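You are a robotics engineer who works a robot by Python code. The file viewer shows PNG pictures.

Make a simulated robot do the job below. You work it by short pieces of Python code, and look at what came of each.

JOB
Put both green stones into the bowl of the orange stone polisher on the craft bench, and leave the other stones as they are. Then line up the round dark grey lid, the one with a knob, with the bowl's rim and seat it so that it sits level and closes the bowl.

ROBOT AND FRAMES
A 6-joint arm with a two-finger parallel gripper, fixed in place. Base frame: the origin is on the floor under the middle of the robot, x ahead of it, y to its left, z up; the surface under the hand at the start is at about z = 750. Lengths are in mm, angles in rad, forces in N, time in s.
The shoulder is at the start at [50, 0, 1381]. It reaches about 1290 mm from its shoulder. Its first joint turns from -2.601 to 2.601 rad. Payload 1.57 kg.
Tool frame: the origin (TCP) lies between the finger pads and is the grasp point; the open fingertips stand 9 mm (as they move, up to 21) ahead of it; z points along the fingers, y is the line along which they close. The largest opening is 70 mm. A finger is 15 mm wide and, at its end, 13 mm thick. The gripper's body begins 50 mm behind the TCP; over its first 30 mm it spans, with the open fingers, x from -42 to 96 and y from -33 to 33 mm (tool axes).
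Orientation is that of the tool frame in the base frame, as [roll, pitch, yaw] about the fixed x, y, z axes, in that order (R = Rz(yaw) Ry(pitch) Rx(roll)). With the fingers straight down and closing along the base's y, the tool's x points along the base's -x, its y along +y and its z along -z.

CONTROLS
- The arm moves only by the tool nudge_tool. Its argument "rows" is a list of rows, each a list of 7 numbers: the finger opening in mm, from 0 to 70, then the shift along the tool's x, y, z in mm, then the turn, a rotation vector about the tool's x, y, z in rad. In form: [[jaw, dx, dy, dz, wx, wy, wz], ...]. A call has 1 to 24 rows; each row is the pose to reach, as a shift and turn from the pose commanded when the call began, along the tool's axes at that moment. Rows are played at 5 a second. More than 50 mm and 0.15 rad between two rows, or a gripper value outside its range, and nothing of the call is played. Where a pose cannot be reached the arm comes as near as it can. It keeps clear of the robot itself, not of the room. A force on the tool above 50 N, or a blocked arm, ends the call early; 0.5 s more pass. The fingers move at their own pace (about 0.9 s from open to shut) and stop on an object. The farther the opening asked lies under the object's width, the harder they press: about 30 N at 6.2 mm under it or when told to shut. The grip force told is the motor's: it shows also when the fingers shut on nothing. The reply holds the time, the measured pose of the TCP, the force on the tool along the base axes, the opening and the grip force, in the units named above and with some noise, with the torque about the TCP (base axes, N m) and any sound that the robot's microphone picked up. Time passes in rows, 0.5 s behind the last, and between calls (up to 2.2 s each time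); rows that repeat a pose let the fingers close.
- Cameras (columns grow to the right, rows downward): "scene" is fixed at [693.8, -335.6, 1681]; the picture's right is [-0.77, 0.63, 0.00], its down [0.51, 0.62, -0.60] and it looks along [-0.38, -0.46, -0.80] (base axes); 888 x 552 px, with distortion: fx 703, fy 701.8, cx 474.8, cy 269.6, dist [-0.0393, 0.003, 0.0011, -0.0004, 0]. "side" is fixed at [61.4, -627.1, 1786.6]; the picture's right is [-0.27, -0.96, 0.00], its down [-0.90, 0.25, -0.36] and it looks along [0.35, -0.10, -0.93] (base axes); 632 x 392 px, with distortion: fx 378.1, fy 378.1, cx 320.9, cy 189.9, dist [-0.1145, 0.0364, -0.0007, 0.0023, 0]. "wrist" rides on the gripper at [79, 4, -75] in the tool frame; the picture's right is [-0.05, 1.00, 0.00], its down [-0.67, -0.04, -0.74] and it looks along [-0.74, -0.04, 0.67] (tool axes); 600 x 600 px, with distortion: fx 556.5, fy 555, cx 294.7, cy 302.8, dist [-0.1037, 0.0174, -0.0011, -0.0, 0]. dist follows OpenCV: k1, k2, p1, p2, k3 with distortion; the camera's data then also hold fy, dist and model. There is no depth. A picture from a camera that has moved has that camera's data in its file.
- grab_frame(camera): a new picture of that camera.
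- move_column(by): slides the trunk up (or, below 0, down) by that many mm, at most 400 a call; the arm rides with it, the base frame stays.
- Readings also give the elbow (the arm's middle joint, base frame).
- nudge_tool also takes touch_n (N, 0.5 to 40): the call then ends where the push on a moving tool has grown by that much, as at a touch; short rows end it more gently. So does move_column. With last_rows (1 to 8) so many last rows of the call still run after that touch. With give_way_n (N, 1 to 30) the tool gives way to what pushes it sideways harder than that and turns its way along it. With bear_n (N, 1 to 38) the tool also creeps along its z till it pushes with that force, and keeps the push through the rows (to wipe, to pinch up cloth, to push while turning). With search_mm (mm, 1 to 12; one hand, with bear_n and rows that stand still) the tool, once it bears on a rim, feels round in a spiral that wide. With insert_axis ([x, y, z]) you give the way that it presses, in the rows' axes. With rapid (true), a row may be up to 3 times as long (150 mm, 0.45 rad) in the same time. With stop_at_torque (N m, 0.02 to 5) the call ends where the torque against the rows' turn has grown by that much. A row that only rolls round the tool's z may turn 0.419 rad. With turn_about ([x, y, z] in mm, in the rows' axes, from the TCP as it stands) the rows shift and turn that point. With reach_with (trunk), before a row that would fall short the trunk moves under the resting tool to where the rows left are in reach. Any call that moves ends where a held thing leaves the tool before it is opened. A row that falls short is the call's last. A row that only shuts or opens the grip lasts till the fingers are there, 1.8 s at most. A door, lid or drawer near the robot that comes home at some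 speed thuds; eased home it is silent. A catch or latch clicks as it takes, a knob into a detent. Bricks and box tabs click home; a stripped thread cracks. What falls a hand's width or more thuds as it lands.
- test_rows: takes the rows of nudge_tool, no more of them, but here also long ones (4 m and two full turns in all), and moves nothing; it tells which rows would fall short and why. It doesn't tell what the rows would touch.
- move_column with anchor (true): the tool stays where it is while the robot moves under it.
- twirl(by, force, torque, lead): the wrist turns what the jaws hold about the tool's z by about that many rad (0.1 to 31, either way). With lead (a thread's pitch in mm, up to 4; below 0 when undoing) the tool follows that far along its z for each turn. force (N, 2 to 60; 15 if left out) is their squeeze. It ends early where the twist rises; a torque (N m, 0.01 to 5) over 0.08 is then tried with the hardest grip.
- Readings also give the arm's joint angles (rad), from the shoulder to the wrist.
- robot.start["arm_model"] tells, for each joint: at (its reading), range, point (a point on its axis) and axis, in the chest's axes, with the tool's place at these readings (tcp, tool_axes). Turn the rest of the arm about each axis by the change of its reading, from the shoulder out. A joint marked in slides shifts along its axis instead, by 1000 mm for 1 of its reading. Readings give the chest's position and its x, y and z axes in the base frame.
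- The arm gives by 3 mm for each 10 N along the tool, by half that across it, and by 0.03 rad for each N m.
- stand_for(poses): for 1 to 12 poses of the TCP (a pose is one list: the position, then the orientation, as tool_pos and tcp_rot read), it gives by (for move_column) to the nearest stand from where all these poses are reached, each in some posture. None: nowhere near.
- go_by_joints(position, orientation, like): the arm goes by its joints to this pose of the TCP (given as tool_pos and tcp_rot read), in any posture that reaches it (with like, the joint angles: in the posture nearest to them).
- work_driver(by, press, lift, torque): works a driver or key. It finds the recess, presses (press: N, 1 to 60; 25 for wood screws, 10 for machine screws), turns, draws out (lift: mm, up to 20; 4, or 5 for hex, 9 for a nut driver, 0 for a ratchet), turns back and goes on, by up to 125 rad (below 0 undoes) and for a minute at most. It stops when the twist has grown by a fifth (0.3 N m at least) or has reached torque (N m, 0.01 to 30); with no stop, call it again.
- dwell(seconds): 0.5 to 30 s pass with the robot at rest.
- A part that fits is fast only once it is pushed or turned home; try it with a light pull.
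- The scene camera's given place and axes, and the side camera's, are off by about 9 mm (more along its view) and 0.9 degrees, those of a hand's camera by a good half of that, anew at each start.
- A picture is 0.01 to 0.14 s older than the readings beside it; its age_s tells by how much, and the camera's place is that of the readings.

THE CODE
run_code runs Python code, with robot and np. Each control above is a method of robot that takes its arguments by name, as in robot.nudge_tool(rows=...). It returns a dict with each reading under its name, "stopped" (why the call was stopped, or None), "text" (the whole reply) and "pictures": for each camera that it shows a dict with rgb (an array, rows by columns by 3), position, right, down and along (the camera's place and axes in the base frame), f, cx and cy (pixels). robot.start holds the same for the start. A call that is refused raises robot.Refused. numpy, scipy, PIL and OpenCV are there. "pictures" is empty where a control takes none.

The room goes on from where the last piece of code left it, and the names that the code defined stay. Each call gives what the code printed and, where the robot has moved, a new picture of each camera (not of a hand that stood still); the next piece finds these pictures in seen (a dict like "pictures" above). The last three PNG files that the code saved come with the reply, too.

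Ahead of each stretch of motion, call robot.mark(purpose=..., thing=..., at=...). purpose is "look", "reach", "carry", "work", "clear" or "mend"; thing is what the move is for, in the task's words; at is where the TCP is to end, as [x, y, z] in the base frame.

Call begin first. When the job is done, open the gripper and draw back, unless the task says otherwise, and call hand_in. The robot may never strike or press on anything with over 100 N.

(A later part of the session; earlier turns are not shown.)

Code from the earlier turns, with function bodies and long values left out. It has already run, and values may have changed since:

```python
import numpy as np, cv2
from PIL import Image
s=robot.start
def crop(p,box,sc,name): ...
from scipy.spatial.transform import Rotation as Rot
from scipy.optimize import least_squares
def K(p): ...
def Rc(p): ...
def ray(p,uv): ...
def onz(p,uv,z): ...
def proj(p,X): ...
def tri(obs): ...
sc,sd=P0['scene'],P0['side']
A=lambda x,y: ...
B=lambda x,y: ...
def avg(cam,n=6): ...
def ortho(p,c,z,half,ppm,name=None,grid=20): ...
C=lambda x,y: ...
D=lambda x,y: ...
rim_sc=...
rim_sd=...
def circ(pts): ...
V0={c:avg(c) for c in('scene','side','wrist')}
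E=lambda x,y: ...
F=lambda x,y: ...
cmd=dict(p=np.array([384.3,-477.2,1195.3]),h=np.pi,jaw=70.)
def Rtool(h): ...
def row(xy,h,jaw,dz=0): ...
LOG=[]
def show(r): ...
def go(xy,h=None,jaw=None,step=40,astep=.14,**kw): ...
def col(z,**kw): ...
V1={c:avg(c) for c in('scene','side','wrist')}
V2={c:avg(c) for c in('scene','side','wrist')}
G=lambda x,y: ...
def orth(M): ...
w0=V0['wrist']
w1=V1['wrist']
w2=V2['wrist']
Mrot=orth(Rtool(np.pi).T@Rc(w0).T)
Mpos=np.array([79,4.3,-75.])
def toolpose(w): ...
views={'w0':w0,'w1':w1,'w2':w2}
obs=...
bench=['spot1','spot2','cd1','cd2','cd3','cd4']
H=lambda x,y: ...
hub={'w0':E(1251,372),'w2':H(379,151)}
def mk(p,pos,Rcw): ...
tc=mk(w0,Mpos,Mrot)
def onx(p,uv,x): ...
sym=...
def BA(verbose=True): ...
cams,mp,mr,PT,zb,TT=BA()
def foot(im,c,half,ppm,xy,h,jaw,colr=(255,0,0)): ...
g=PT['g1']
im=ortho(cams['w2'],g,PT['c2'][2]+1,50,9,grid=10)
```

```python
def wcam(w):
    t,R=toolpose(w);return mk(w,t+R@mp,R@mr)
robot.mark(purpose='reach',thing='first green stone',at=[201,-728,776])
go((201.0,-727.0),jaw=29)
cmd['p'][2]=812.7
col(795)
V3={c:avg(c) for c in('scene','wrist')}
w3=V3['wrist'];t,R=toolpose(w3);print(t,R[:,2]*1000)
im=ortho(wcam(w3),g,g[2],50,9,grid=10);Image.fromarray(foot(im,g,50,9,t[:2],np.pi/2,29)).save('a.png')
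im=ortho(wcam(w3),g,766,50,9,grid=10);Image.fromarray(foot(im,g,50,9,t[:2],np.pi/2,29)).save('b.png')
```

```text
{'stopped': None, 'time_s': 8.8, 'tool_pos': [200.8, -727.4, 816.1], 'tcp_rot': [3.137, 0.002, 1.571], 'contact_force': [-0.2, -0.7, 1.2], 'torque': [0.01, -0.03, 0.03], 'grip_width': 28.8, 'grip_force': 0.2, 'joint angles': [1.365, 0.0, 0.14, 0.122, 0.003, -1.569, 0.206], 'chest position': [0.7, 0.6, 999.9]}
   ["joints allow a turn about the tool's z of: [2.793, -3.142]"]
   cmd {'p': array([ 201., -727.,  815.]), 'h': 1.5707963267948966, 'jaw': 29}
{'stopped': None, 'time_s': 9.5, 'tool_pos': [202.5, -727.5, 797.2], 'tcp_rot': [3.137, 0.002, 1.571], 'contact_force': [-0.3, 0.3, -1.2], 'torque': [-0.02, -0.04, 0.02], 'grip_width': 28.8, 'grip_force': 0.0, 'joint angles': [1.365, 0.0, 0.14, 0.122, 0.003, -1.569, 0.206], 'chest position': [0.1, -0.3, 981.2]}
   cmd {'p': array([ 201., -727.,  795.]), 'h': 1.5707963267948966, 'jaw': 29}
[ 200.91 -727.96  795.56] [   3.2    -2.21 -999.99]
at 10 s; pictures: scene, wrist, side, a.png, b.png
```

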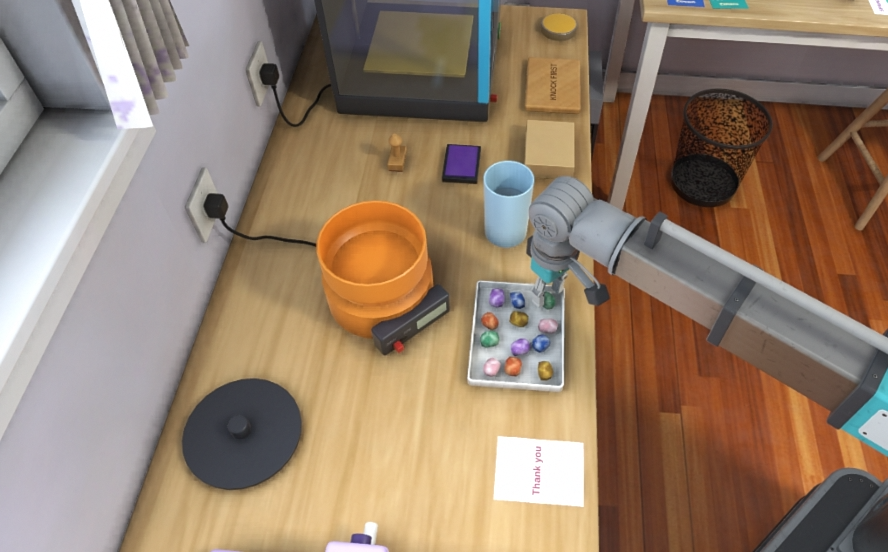

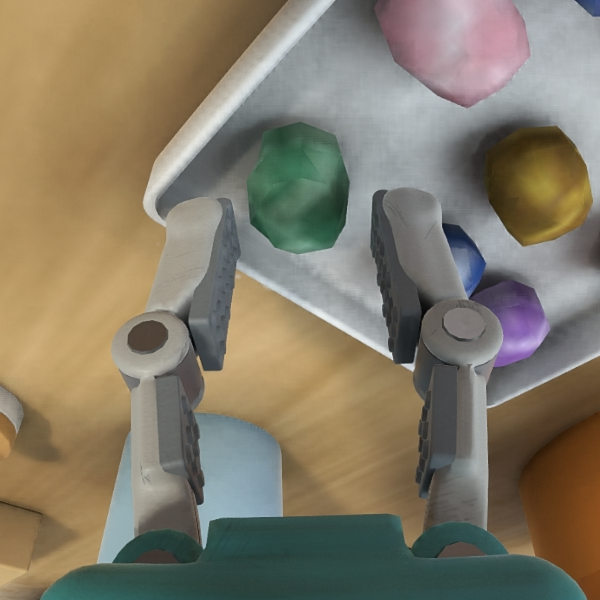

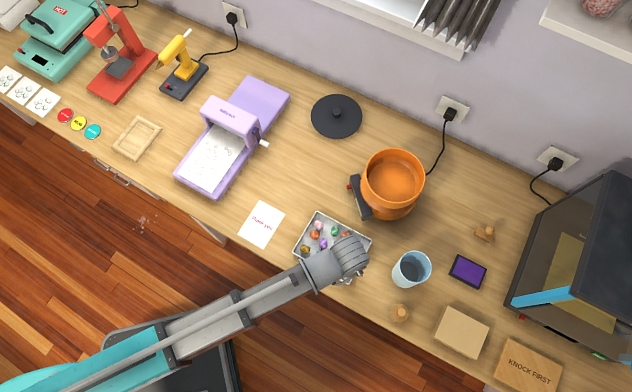

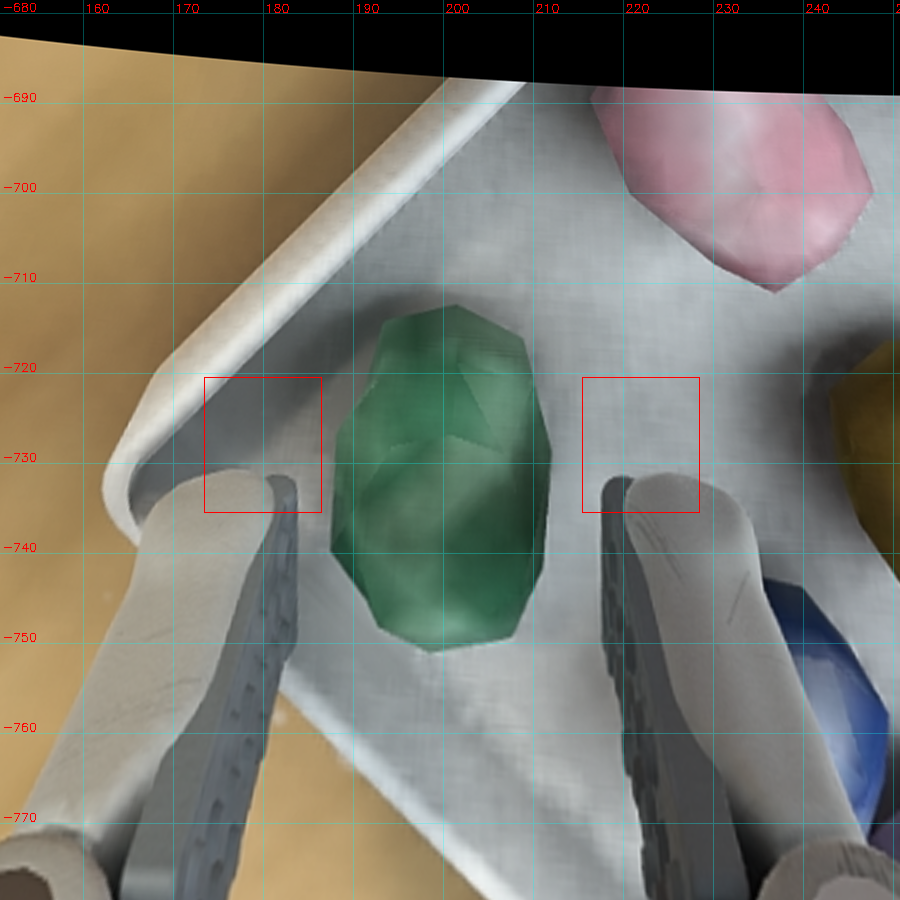

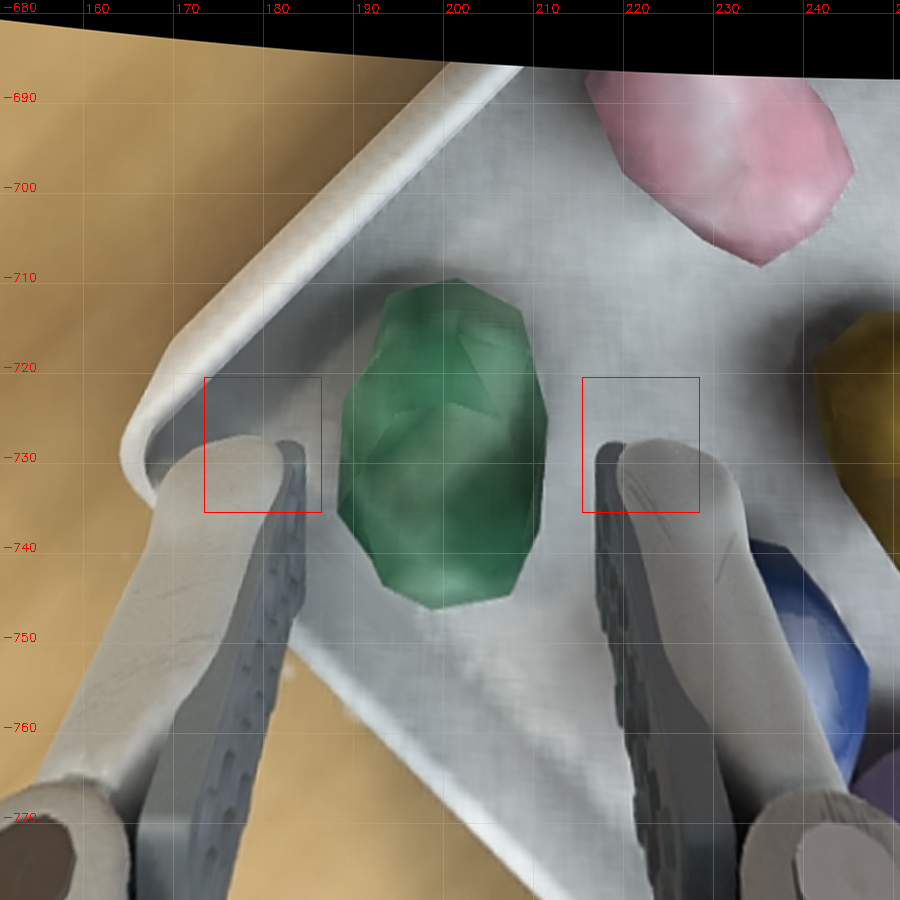

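```python
r=col(776,touch_n=4)
if r['stopped'] is None:
    def grip(j,n=1):
        r=robot.nudge_tool(rows=[[j,0,0,0,0,0,0]]*n);cmd['jaw']=j;show(r);return r
    grip(18)
V4={c:avg(c) for c in('scene','wrist')}
scc,sdc=cams['sc'],cams['sd']
for z in(870,875,880,885):
    print(z,circ([onz(scc,u,z) for u in rim_sc]),circ([onz(sdc,u,z) for u in rim_sd]))
fl_sc=[C(*q) for q in[(517,283),(530,243),(570,207),(620,187),(660,184),(710,192),(750,218),(772,255)]]
fl_sd=[D(*q) for q in[(441,590),(470,535),(520,503),(580,492),(650,512),(700,560),(722,625),(712,680)]]
for z in(805,810,815,820,825,830):
    print(z,circ([onz(scc,u,z) for u in fl_sc]),circ([onz(sdc,u,z) for u in fl_sd]))
```

```text
{'stopped': None, 'time_s': 11.2, 'tool_pos': [201.4, -727.2, 776.4], 'tcp_rot': [3.137, 0.002, 1.571], 'contact_force': [-0.1, -0.3, 0.6], 'torque': [0.01, -0.02, 0.02], 'grip_width': 28.8, 'grip_force': 0.1, 'joint angles': [1.367, 0.0, 0.14, 0.122, 0.003, -1.569, 0.204], 'chest position': [1.0, 0.7, 964.6]}
   cmd {'p': array([ 201., -727.,  776.]), 'h': 1.5707963267948966, 'jaw': 29}
{'stopped': None, 'time_s': 12.2, 'tool_pos': [201.4, -727.2, 776.7], 'tcp_rot': [3.137, 0.002, 1.571], 'contact_force': [-0.3, -0.3, 0.7], 'torque': [0.0, 0.01, -0.04], 'grip_width': 22.7, 'grip_force': 17.7, 'joint angles': [1.367, 0.0, 0.14, 0.122, 0.003, -1.569, 0.204], 'chest position': [0.9, 0.8, 964.7]}
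   ['mean force: [0.29, 0.03, 0.49]', "joints allow a turn about the tool's z of: [2.793, -3.142]"]
   cmd {'p': array([ 201., -727.,  776.]), 'h': 1.5707963267948966, 'jaw': 18}
870 (array([ 382.79, -924.16]), np.float64(79.0), np.float64(0.79)) (array([ 393.98, -920.43]), np.float64(79.2), np.float64(0.72))
875 (array([ 384.67, -920.51]), np.float64(78.5), np.float64(0.78)) (array([ 392.15, -918.84]), np.float64(78.8), np.float64(0.72))
880 (array([ 386.56, -916.87]), np.float64(78.1), np.float64(0.78)) (array([ 390.32, -917.26]), np.float64(78.4), np.float64(0.71))
885 (array([ 388.44, -913.22]), np.float64(77.6), np.float64(0.78)) (array([ 388.49, -915.68]), np.float64(77.9), np.float64(0.71))
805 (array([ 381.71, -930.8 ]), np.float64(67.6), np.float64(0.51)) (array([ 394.84, -921.59]), np.float64(66.7), np.float64(0.37))
810 (array([ 383.46, -927.39]), np.float64(67.2), np.float64(0.51)) (array([ 393.12, -920.11]), np.float64(66.4), np.float64(0.37))
815 (array([ 385.21, -923.98]), np.float64(66.8), np.float64(0.51)) (array([ 391.41, -918.62]), np.float64(66.0), np.float64(0.37))
820 (array([ 386.96, -920.56]), np.float64(66.4), np.float64(0.5)) (array([ 389.7 , -917.14]), np.float64(65.7), np.float64(0.37))
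825 (array([ 388.71, -917.15]), np.float64(66.0), np.float64(0.5)) (array([ 387.99, -915.66]), np.float64(65.4), np.float64(0.36))
830 (array([ 390.47, -913.74]), np.float64(65.6), np.float64(0.5)) (array([ 386.27, -914.18]), np.float64(65.0), np.float64(0.36))
at 12 s; pictures: scene, wrist, side
```

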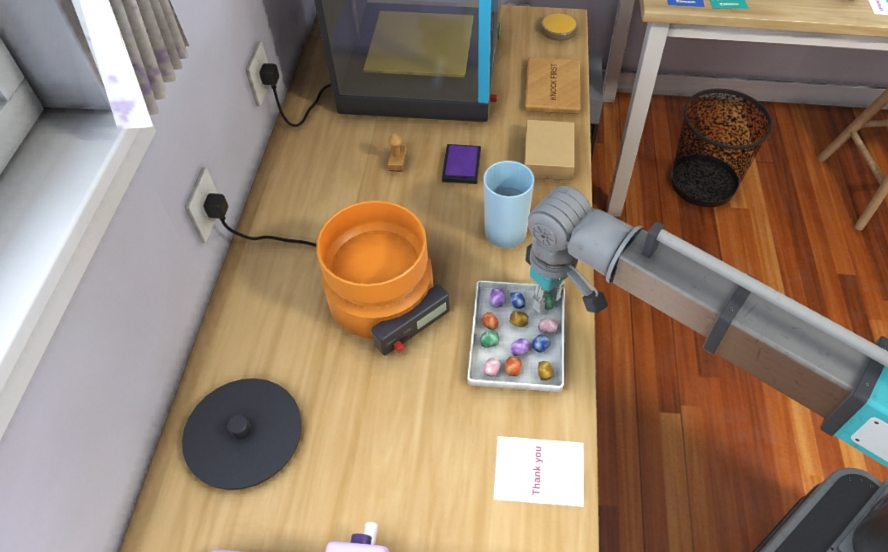

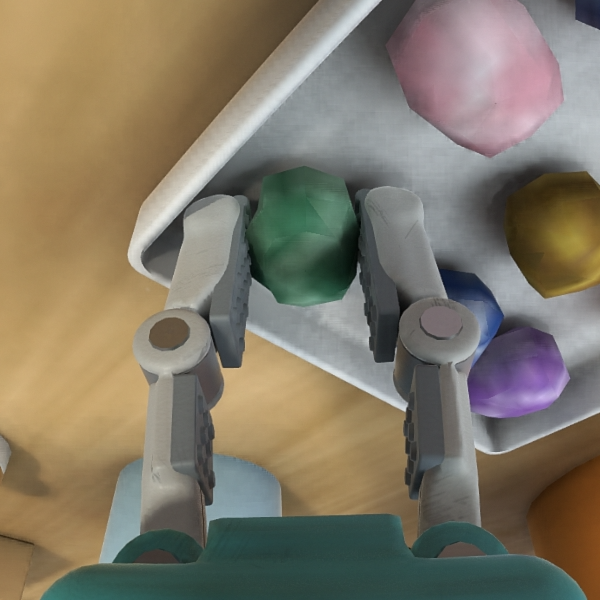

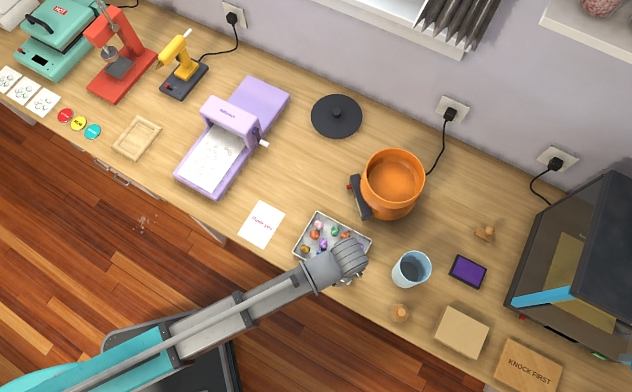

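```python
robot.mark(purpose='carry',thing='first green stone',at=[403,-931,851])
cmd['p'][2]=777.5
col(932)
V5={c:avg(c) for c in('wrist',)}
if LOG[-1]['stopped'] is None and LOG[-1]['grip_width']>20:
    go((403,-931),np.radians(135))
V6={c:avg(c) for c in('scene','wrist')}
crop(V5['wrist'],(0,0,600,600),2,'a.png');crop(V6['wrist'],(0,0,600,600),2,'b.png')
```

```text
{'stopped': None, 'time_s': 14.5, 'tool_pos': [202.3, -727.3, 931.3], 'tcp_rot': [3.137, 0.002, 1.571], 'contact_force': [0.0, -0.1, 0.0], 'torque': [0.02, 0.03, 0.02], 'grip_width': 22.7, 'grip_force': 17.3, 'joint angles': [1.367, 0.0, 0.14, 0.122, 0.003, -1.569, 0.204], 'chest position': [0.5, -1.0, 1116.8]}
   cmd {'p': array([ 201., -727.,  932.]), 'h': 1.5707963267948966, 'jaw': 18}
{'stopped': None, 'time_s': 16.6, 'tool_pos': [404.3, -931.4, 930.8], 'tcp_rot': [3.139, 0.002, 2.357], 'contact_force': [0.0, 0.0, -0.3], 'torque': [0.0, -0.04, 0.01], 'grip_width': 22.7, 'grip_force': 17.3, 'joint angles': [1.208, 0.0, 0.267, 0.25, 0.003, -1.569, -0.422], 'chest position': [0.5, -1.0, 1117.0]}
   ["joints allow a turn about the tool's z of: [3.316, -2.443]"]
   cmd {'p': array([ 403., -931.,  932.]), 'h': np.float64(2.356194490192345), 'jaw': 18}
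at 17 s; pictures: scene, wrist, side, a.png, b.png
```

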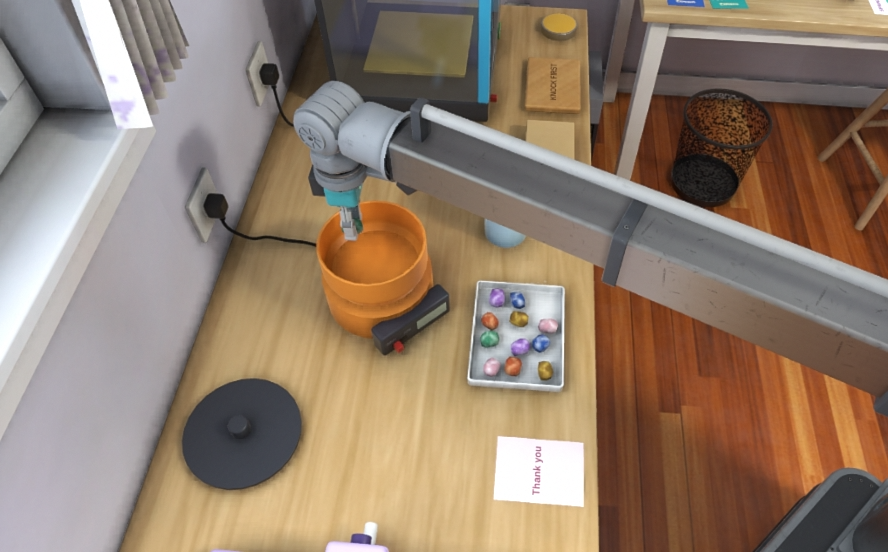

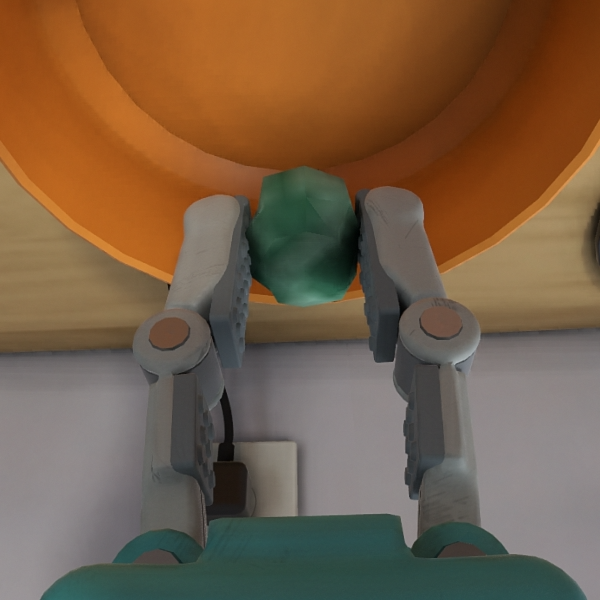

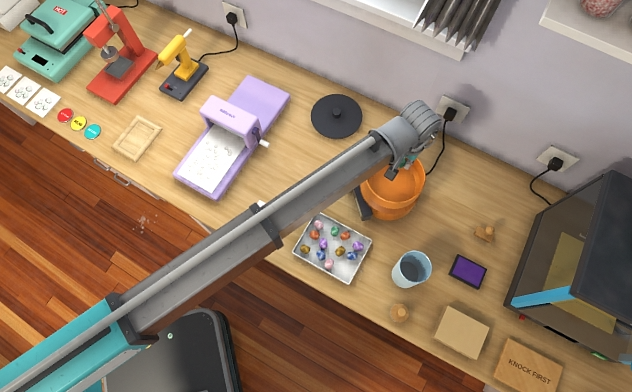

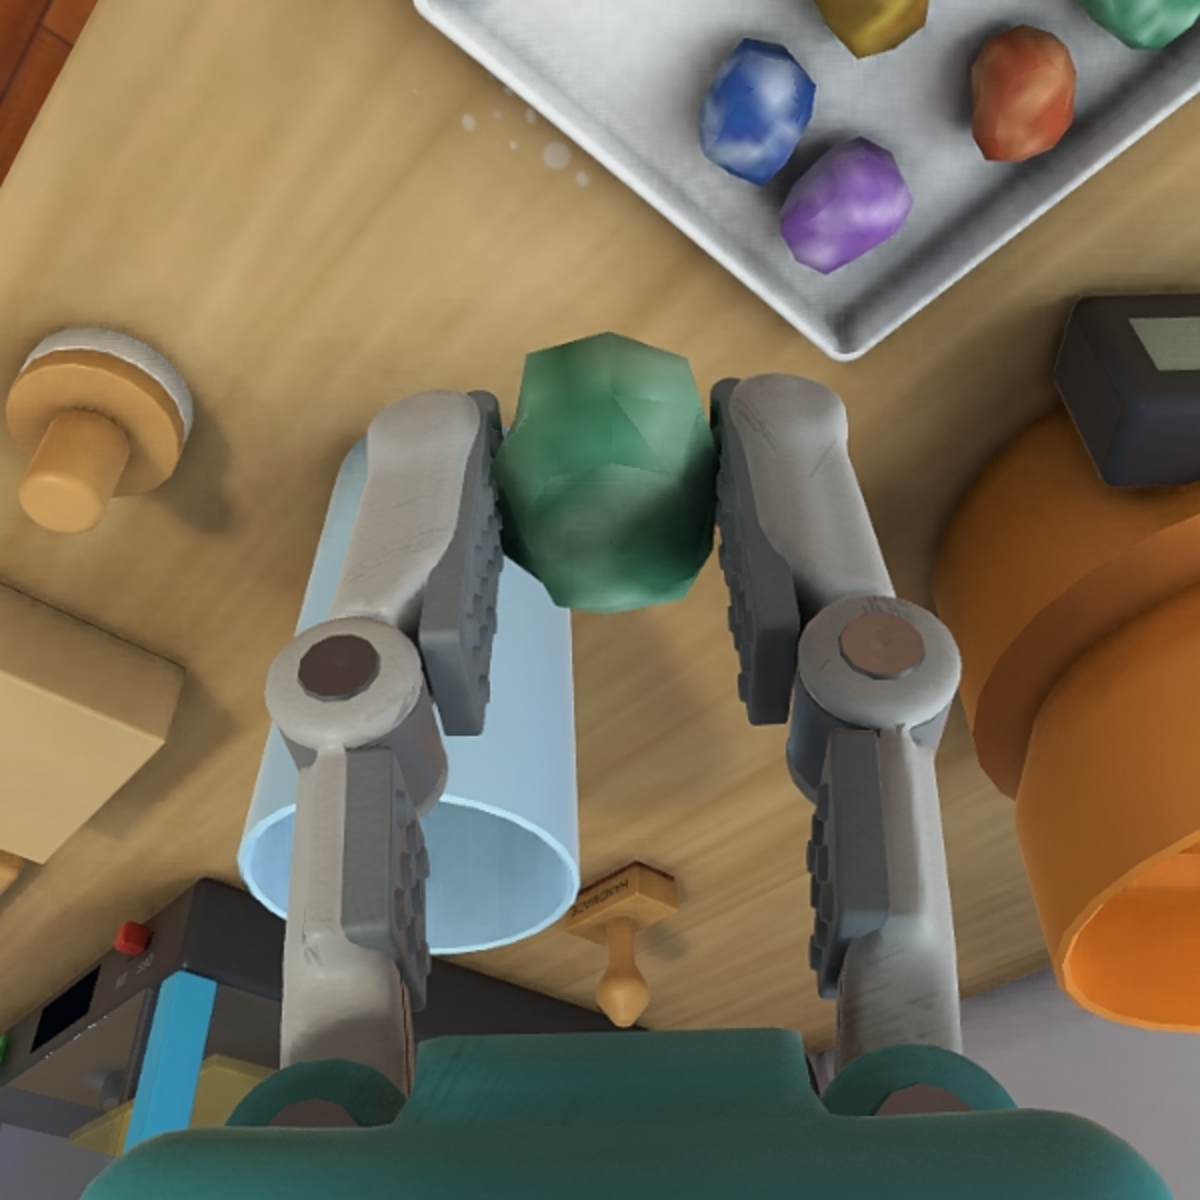

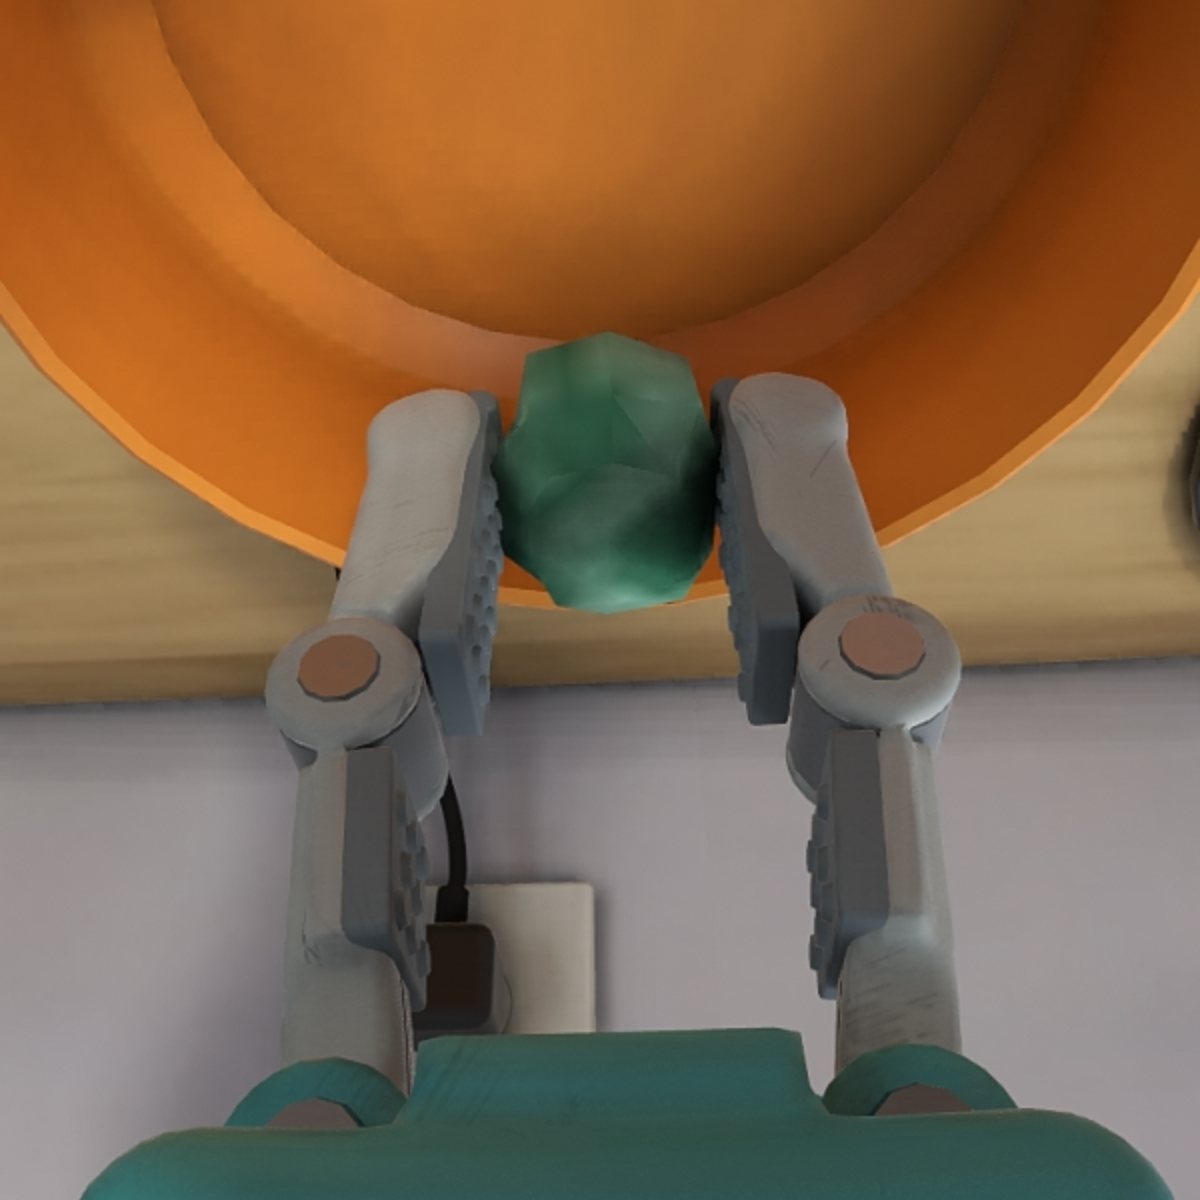

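```python
w6=V6['wrist']
rim_w6=[G(*q) for q in[(0,322),(44,375),(158,474),(250,530),(340,568),(520,606),(700,600),(890,545),(1000,485),(1095,408),(1168,327),(1199,282)]]
fl_w6=[G(*q) for q in[(160,30),(210,130),(272,208),(345,268),(420,308),(495,332),(680,332),(770,300),(860,243),(930,178),(985,90),(1015,20)]]
for z in(880,885):print(z,circ([onz(wcam(w6),u,z) for u in rim_w6]))
for z in(820,825,830):print(z,circ([onz(wcam(w6),u,z) for u in fl_w6]))
cmd['p'][2]=931
col(860)
r=col(847,touch_n=2)
V7={c:avg(c) for c in('scene','wrist')}
print(toolpose(V7['wrist'])[0])
```

```text
880 (array([ 389.37, -917.29]), np.float64(81.4), np.float64(0.21))
885 (array([ 387.79, -915.57]), np.float64(78.1), np.float64(0.2))
820 (array([ 390.08, -917.85]), np.float64(68.8), np.float64(0.15))
825 (array([ 389.  , -916.67]), np.float64(66.9), np.float64(0.15))
830 (array([ 387.92, -915.5 ]), np.float64(65.0), np.float64(0.14))
{'stopped': None, 'time_s': 18.0, 'tool_pos': [404.7, -931.6, 860.4], 'tcp_rot': [3.138, 0.003, 2.354], 'contact_force': [0.0, 0.5, -0.5], 'torque': [-0.04, -0.02, 0.04], 'grip_width': 22.7, 'grip_force': 17.2, 'joint angles': [1.208, 0.0, 0.267, 0.25, 0.005, -1.569, -0.421], 'chest position': [-0.0, -0.5, 1048.1]}
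   cmd {'p': array([ 403., -931.,  860.]), 'h': np.float64(2.356194490192345), 'jaw': 18}
{'stopped': 'the force on the tool changed by as much as was asked; the commanded pose is now the measured one', 'time_s': 19.3, 'tool_pos': [404.8, -931.2, 853.2], 'tcp_rot': [3.138, 0.003, 2.354], 'contact_force': [-0.2, 0.6, 0.3], 'torque': [-0.02, -0.03, -0.03], 'grip_width': 22.7, 'grip_force': 17.1, 'joint angles': [1.208, 0.0, 0.267, 0.25, 0.005, -1.569, -0.421], 'chest position': [0.4, -0.5, 1039.1]}
   ['stopped: the force on the tool changed by as much as was asked; the commanded pose is now the measured one']
   cmd {'p': array([ 403., -931.,  847.]), 'h': np.float64(2.356194490192345), 'jaw': 18}
[ 405.5  -930.93  853.11]
at 19 s; pictures: scene, wrist, side
```

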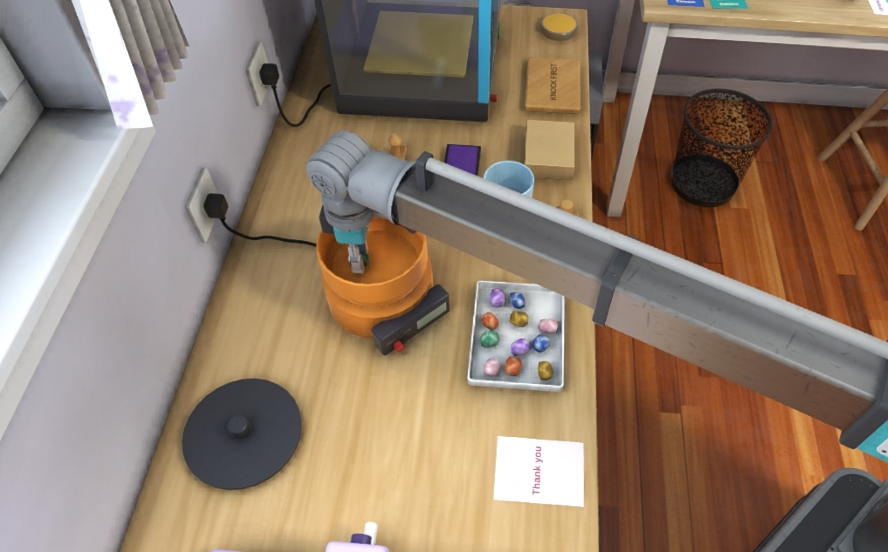

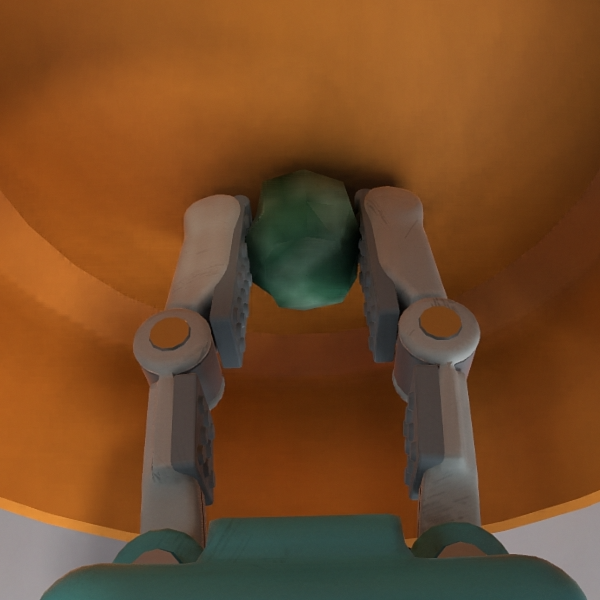

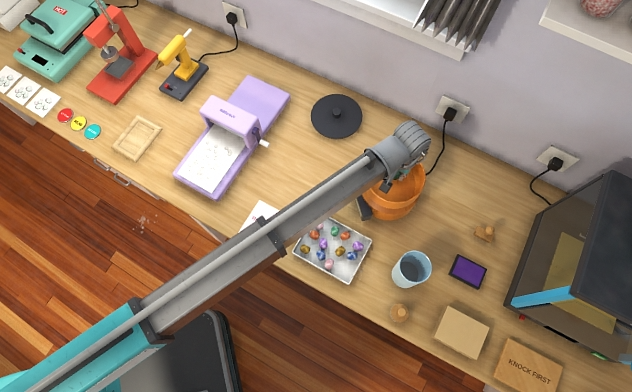

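```python
cmd['p']=np.array([404.5,-931.2,853.1])
robot.mark(purpose='clear',thing='first green stone',at=[404,-931,925])
grip(31)
col(925)
V8={c:avg(c) for c in('scene','side','wrist')}
print(toolpose(V8['wrist'])[0])
g2=PT['g2']
def withrgb(c,p): q=dict(c);q['rgb']=p['rgb'];return q
ims=[]
for cam in(withrgb(scc,V8['scene']),withrgb(sdc,V8['side']),wcam(V5['wrist']),wcam(V1['wrist'])):
    im=ortho(cam,g2,g2[2]+1,50,5.5,grid=10);foot(im,g2,50,5.5,g2[:2],np.radians(168),29);ims.append(im)
Image.fromarray(np.vstack([np.hstack(ims[:2]),np.hstack(ims[2:])])).save('a.png')
```

```text
{'stopped': None, 'time_s': 20.1, 'tool_pos': [404.1, -930.9, 854.1], 'tcp_rot': [3.138, 0.003, 2.354], 'contact_force': [-0.4, 0.2, -0.4], 'torque': [0.02, 0.01, 0.01], 'grip_width': 30.6, 'grip_force': 0.1, 'joint angles': [1.208, 0.0, 0.267, 0.25, 0.003, -1.569, -0.421], 'chest position': [-0.4, -0.6, 1040.7]}
   ['mean force: [-0.07, -0.02, -0.41]', "joints allow a turn about the tool's z of: [3.316, -2.443]"]
   cmd {'p': array([ 404.5, -931.2,  853.1]), 'h': np.float64(2.356194490192345), 'jaw': 31}
{'stopped': None, 'time_s': 21.5, 'tool_pos': [404.6, -931.9, 925.5], 'tcp_rot': [3.138, 0.003, 2.354], 'contact_force': [-0.6, 0.0, 0.1], 'torque': [0.01, 0.01, -0.01], 'grip_width': 30.6, 'grip_force': 0.2, 'joint angles': [1.208, 0.0, 0.267, 0.25, 0.003, -1.569, -0.421], 'chest position': [1.2, -0.2, 1111.8]}
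   cmd {'p': array([ 404.5, -931.2,  925. ]), 'h': np.float64(2.356194490192345), 'jaw': 31}
[ 404.26 -931.37  925.43]
at 22 s; pictures: scene, wrist, side, a.png
```

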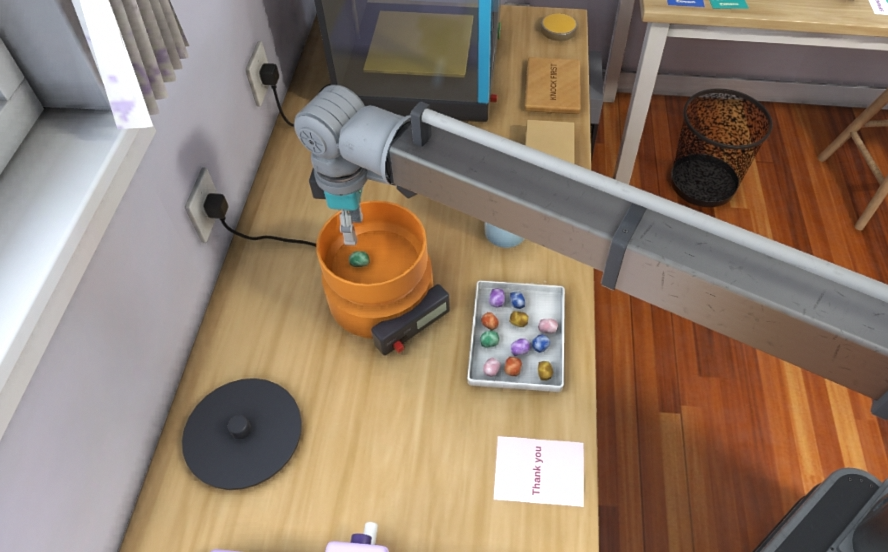

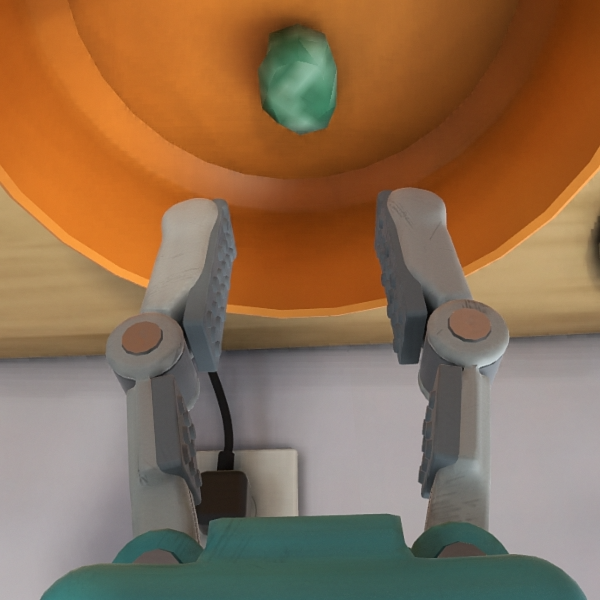

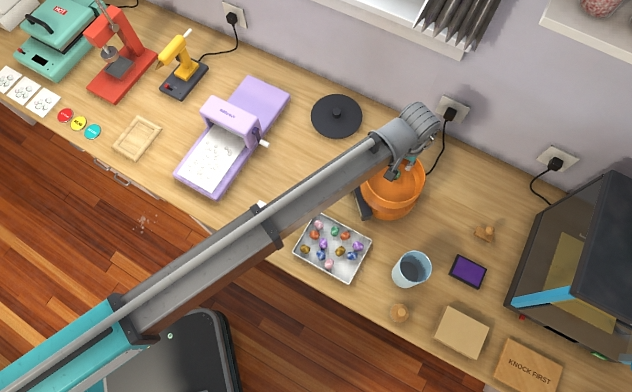

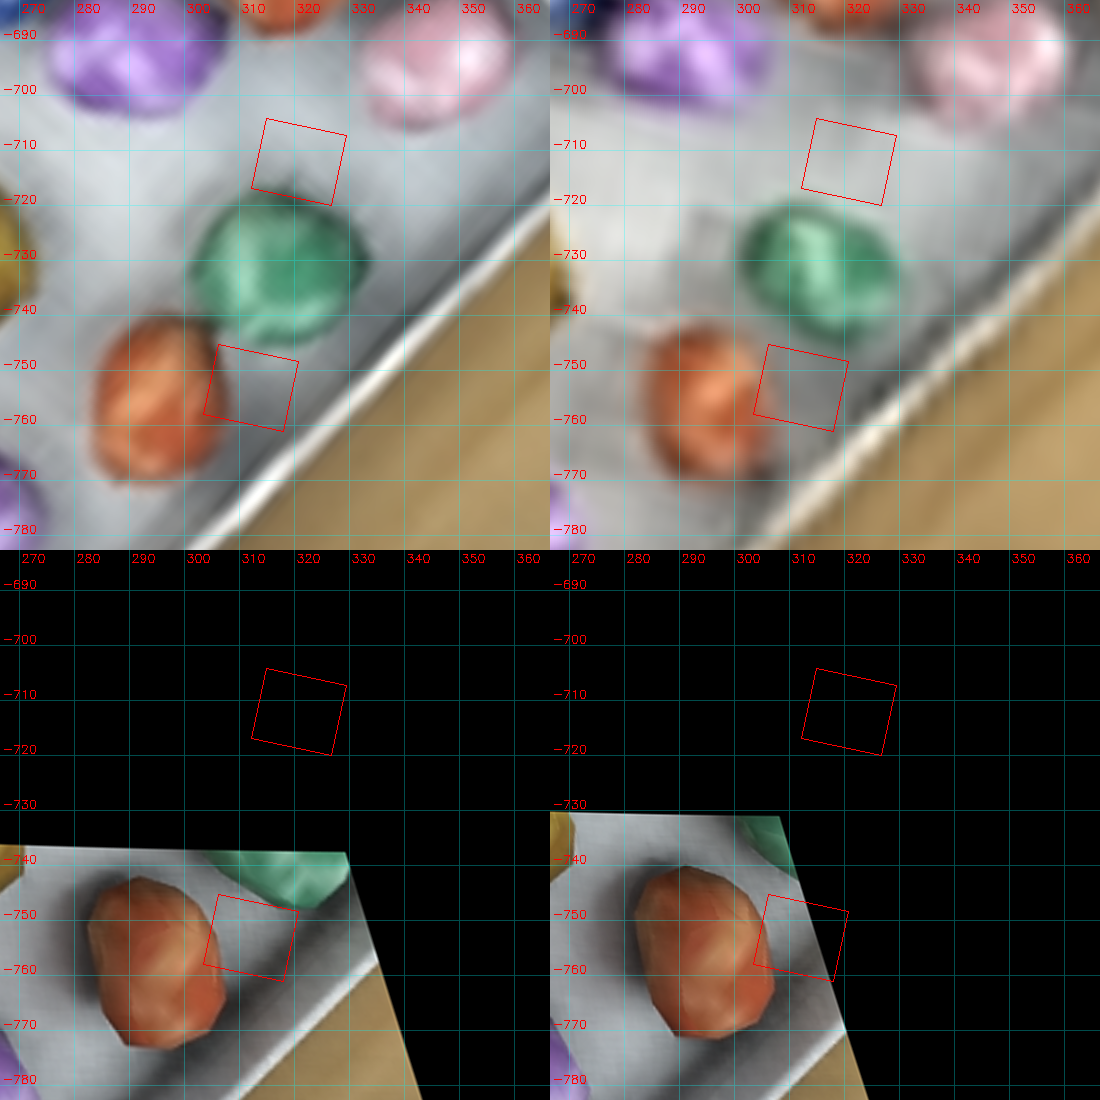

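```python
robot.mark(purpose='reach',thing='second green stone',at=[316,-731,777])
go((316.2,-730.7),np.radians(179))
cmd['p'][2]=925.5
col(803)
V9={c:avg(c) for c in('scene','wrist')}
w9=V9['wrist'];t,R=toolpose(w9);print(t,R[:,2]*1000)
im=ortho(wcam(w9),g2,g2[2],50,9,grid=10);Image.fromarray(foot(im,g2,50,9,t[:2],cmd['h'],30.6)).save('a.png')
im=ortho(wcam(w9),g2,766,50,9,grid=10);Image.fromarray(foot(im,g2,50,9,t[:2],cmd['h'],30.6)).save('b.png')
```

```text
{'stopped': None, 'time_s': 23.6, 'tool_pos': [316.0, -729.4, 927.3], 'tcp_rot': [-3.141, 0.006, 3.125], 'contact_force': [0.6, 0.8, 0.4], 'torque': [0.01, 0.03, 0.02], 'grip_width': 30.6, 'grip_force': 0.0, 'joint angles': [1.222, 0.0, 0.155, 0.14, 0.003, -1.569, -1.206], 'chest position': [1.2, -0.2, 1111.8]}
   ["joints allow a turn about the tool's z of: [4.189, -1.745]"]
   cmd {'p': array([ 316.2, -730.7,  925. ]), 'h': np.float64(3.12413936106985), 'jaw': 31}
{'stopped': None, 'time_s': 25.5, 'tool_pos': [315.3, -728.6, 802.6], 'tcp_rot': [-3.141, 0.006, 3.123], 'contact_force': [0.4, 0.6, -1.1], 'torque': [0.0, 0.01, -0.01], 'grip_width': 30.6, 'grip_force': 0.1, 'joint angles': [1.222, 0.0, 0.155, 0.14, 0.003, -1.569, -1.204], 'chest position': [-0.2, -0.1, 989.3]}
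   cmd {'p': array([ 316.2, -730.7,  803. ]), 'h': np.float64(3.12413936106985), 'jaw': 31}
[ 316.97 -728.94  801.88] [   3.45   -1.72 -999.99]
at 26 s; pictures: scene, wrist, side, a.png, b.png
```

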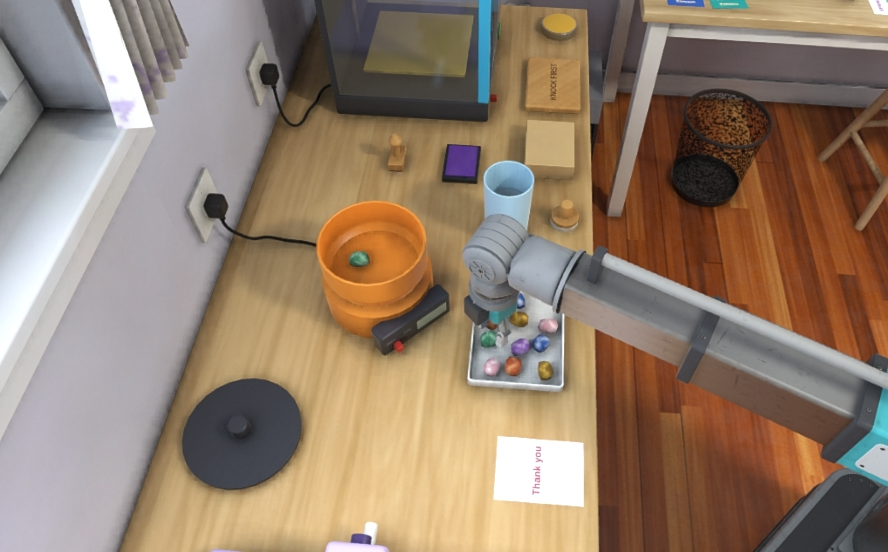

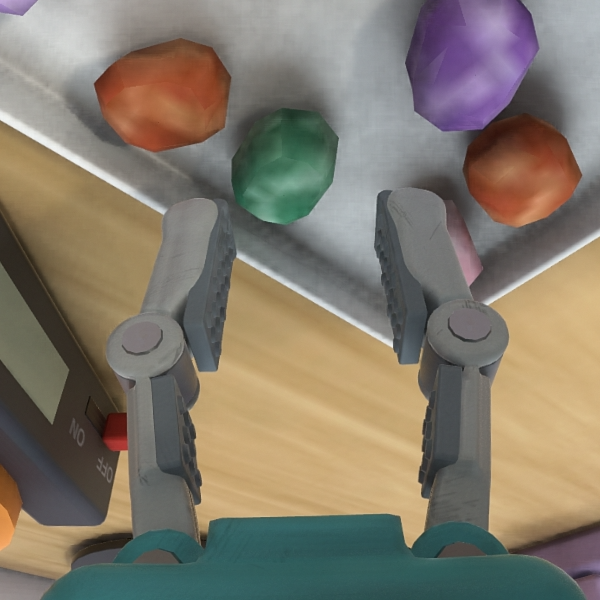

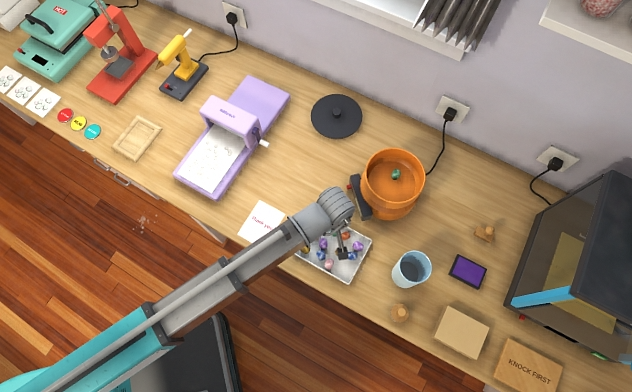

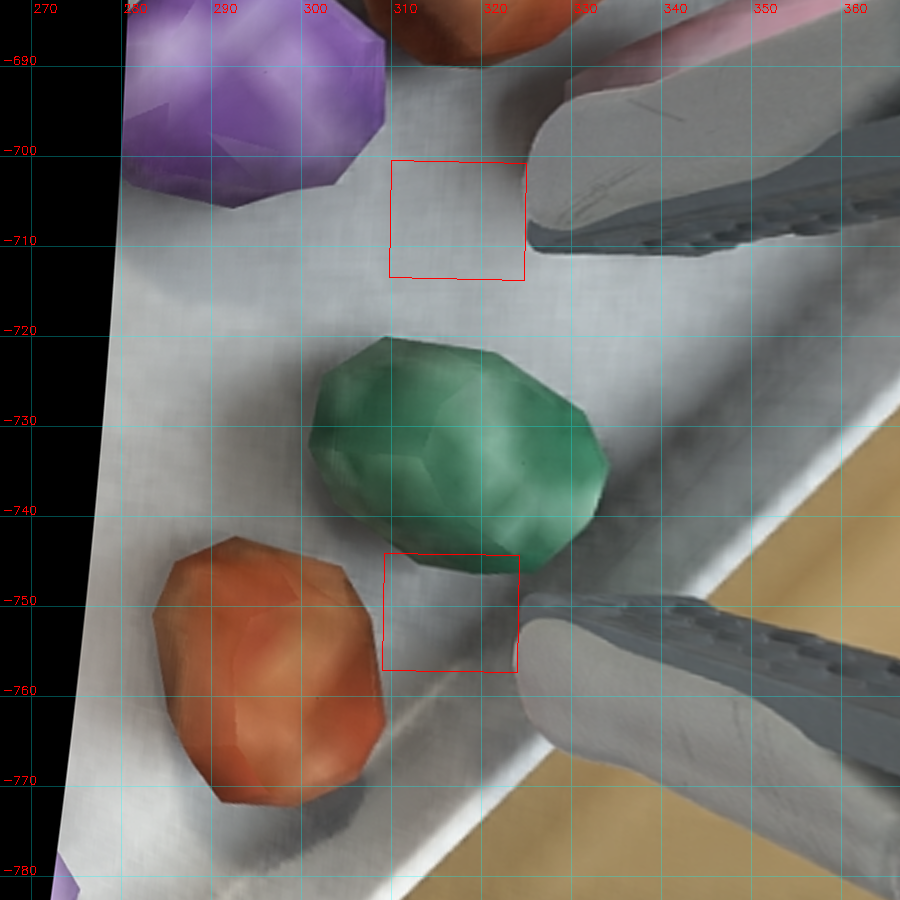

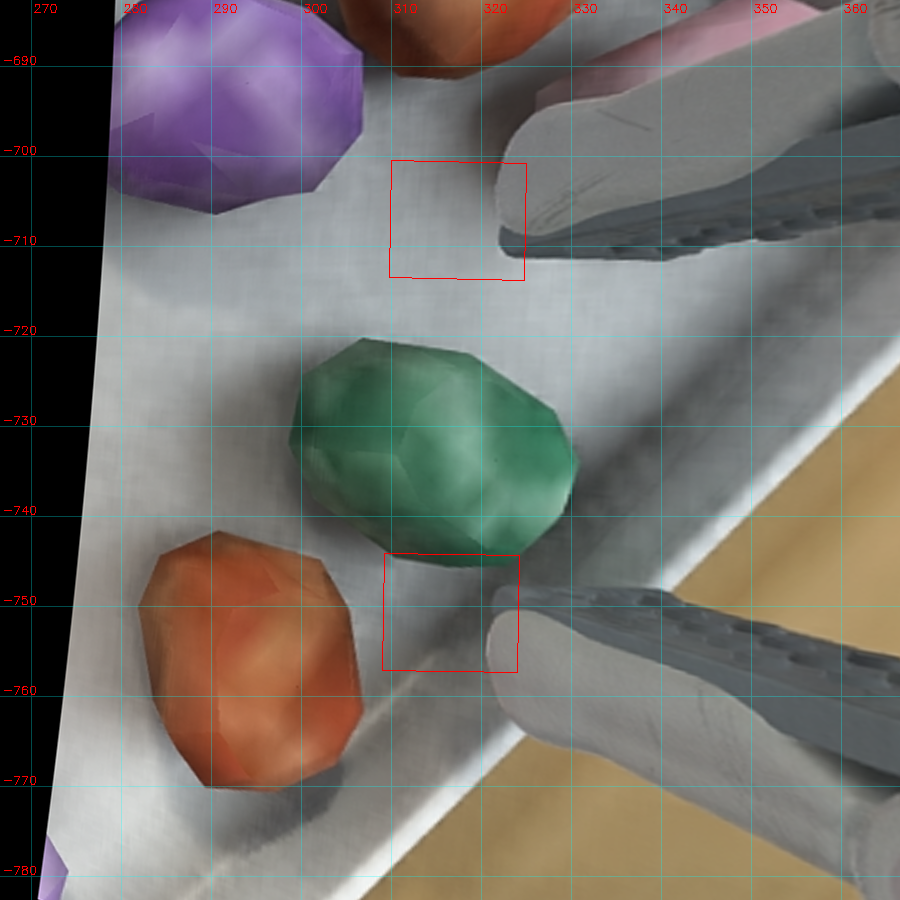

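```python
go(cmd['p'][:2]+[-0.8,-3.2])
V10={c:avg(c) for c in('wrist',)}
w10=V10['wrist'];t,R=toolpose(w10);print(t,R[:,2]*1000)
im=ortho(wcam(w10),g2,g2[2],50,9,grid=10);Image.fromarray(foot(im,g2,50,9,t[:2],cmd['h'],30.6)).save('a.png')
im=ortho(wcam(w10),g2,766,50,9,grid=10);Image.fromarray(foot(im,g2,50,9,t[:2],cmd['h'],30.6)).save('b.png')
```

```text
{'stopped': None, 'time_s': 26.2, 'tool_pos': [315.1, -732.3, 802.2], 'tcp_rot': [-3.141, 0.006, 3.123], 'contact_force': [-0.2, 0.8, -0.8], 'torque': [0.05, 0.0, -0.04], 'grip_width': 30.6, 'grip_force': 0.0, 'joint angles': [1.223, 0.0, 0.157, 0.141, 0.003, -1.569, -1.208], 'chest position': [-0.2, -0.1, 989.3]}
   ["joints allow a turn about the tool's z of: [4.189, -1.745]"]
   cmd {'p': array([ 315.4, -733.9,  803. ]), 'h': np.float64(3.12413936106985), 'jaw': 31}
[ 315.7  -731.65  801.61] [   3.86   -0.19 -999.99]
at 26 s; pictures: scene, wrist, side, a.png, b.png
```

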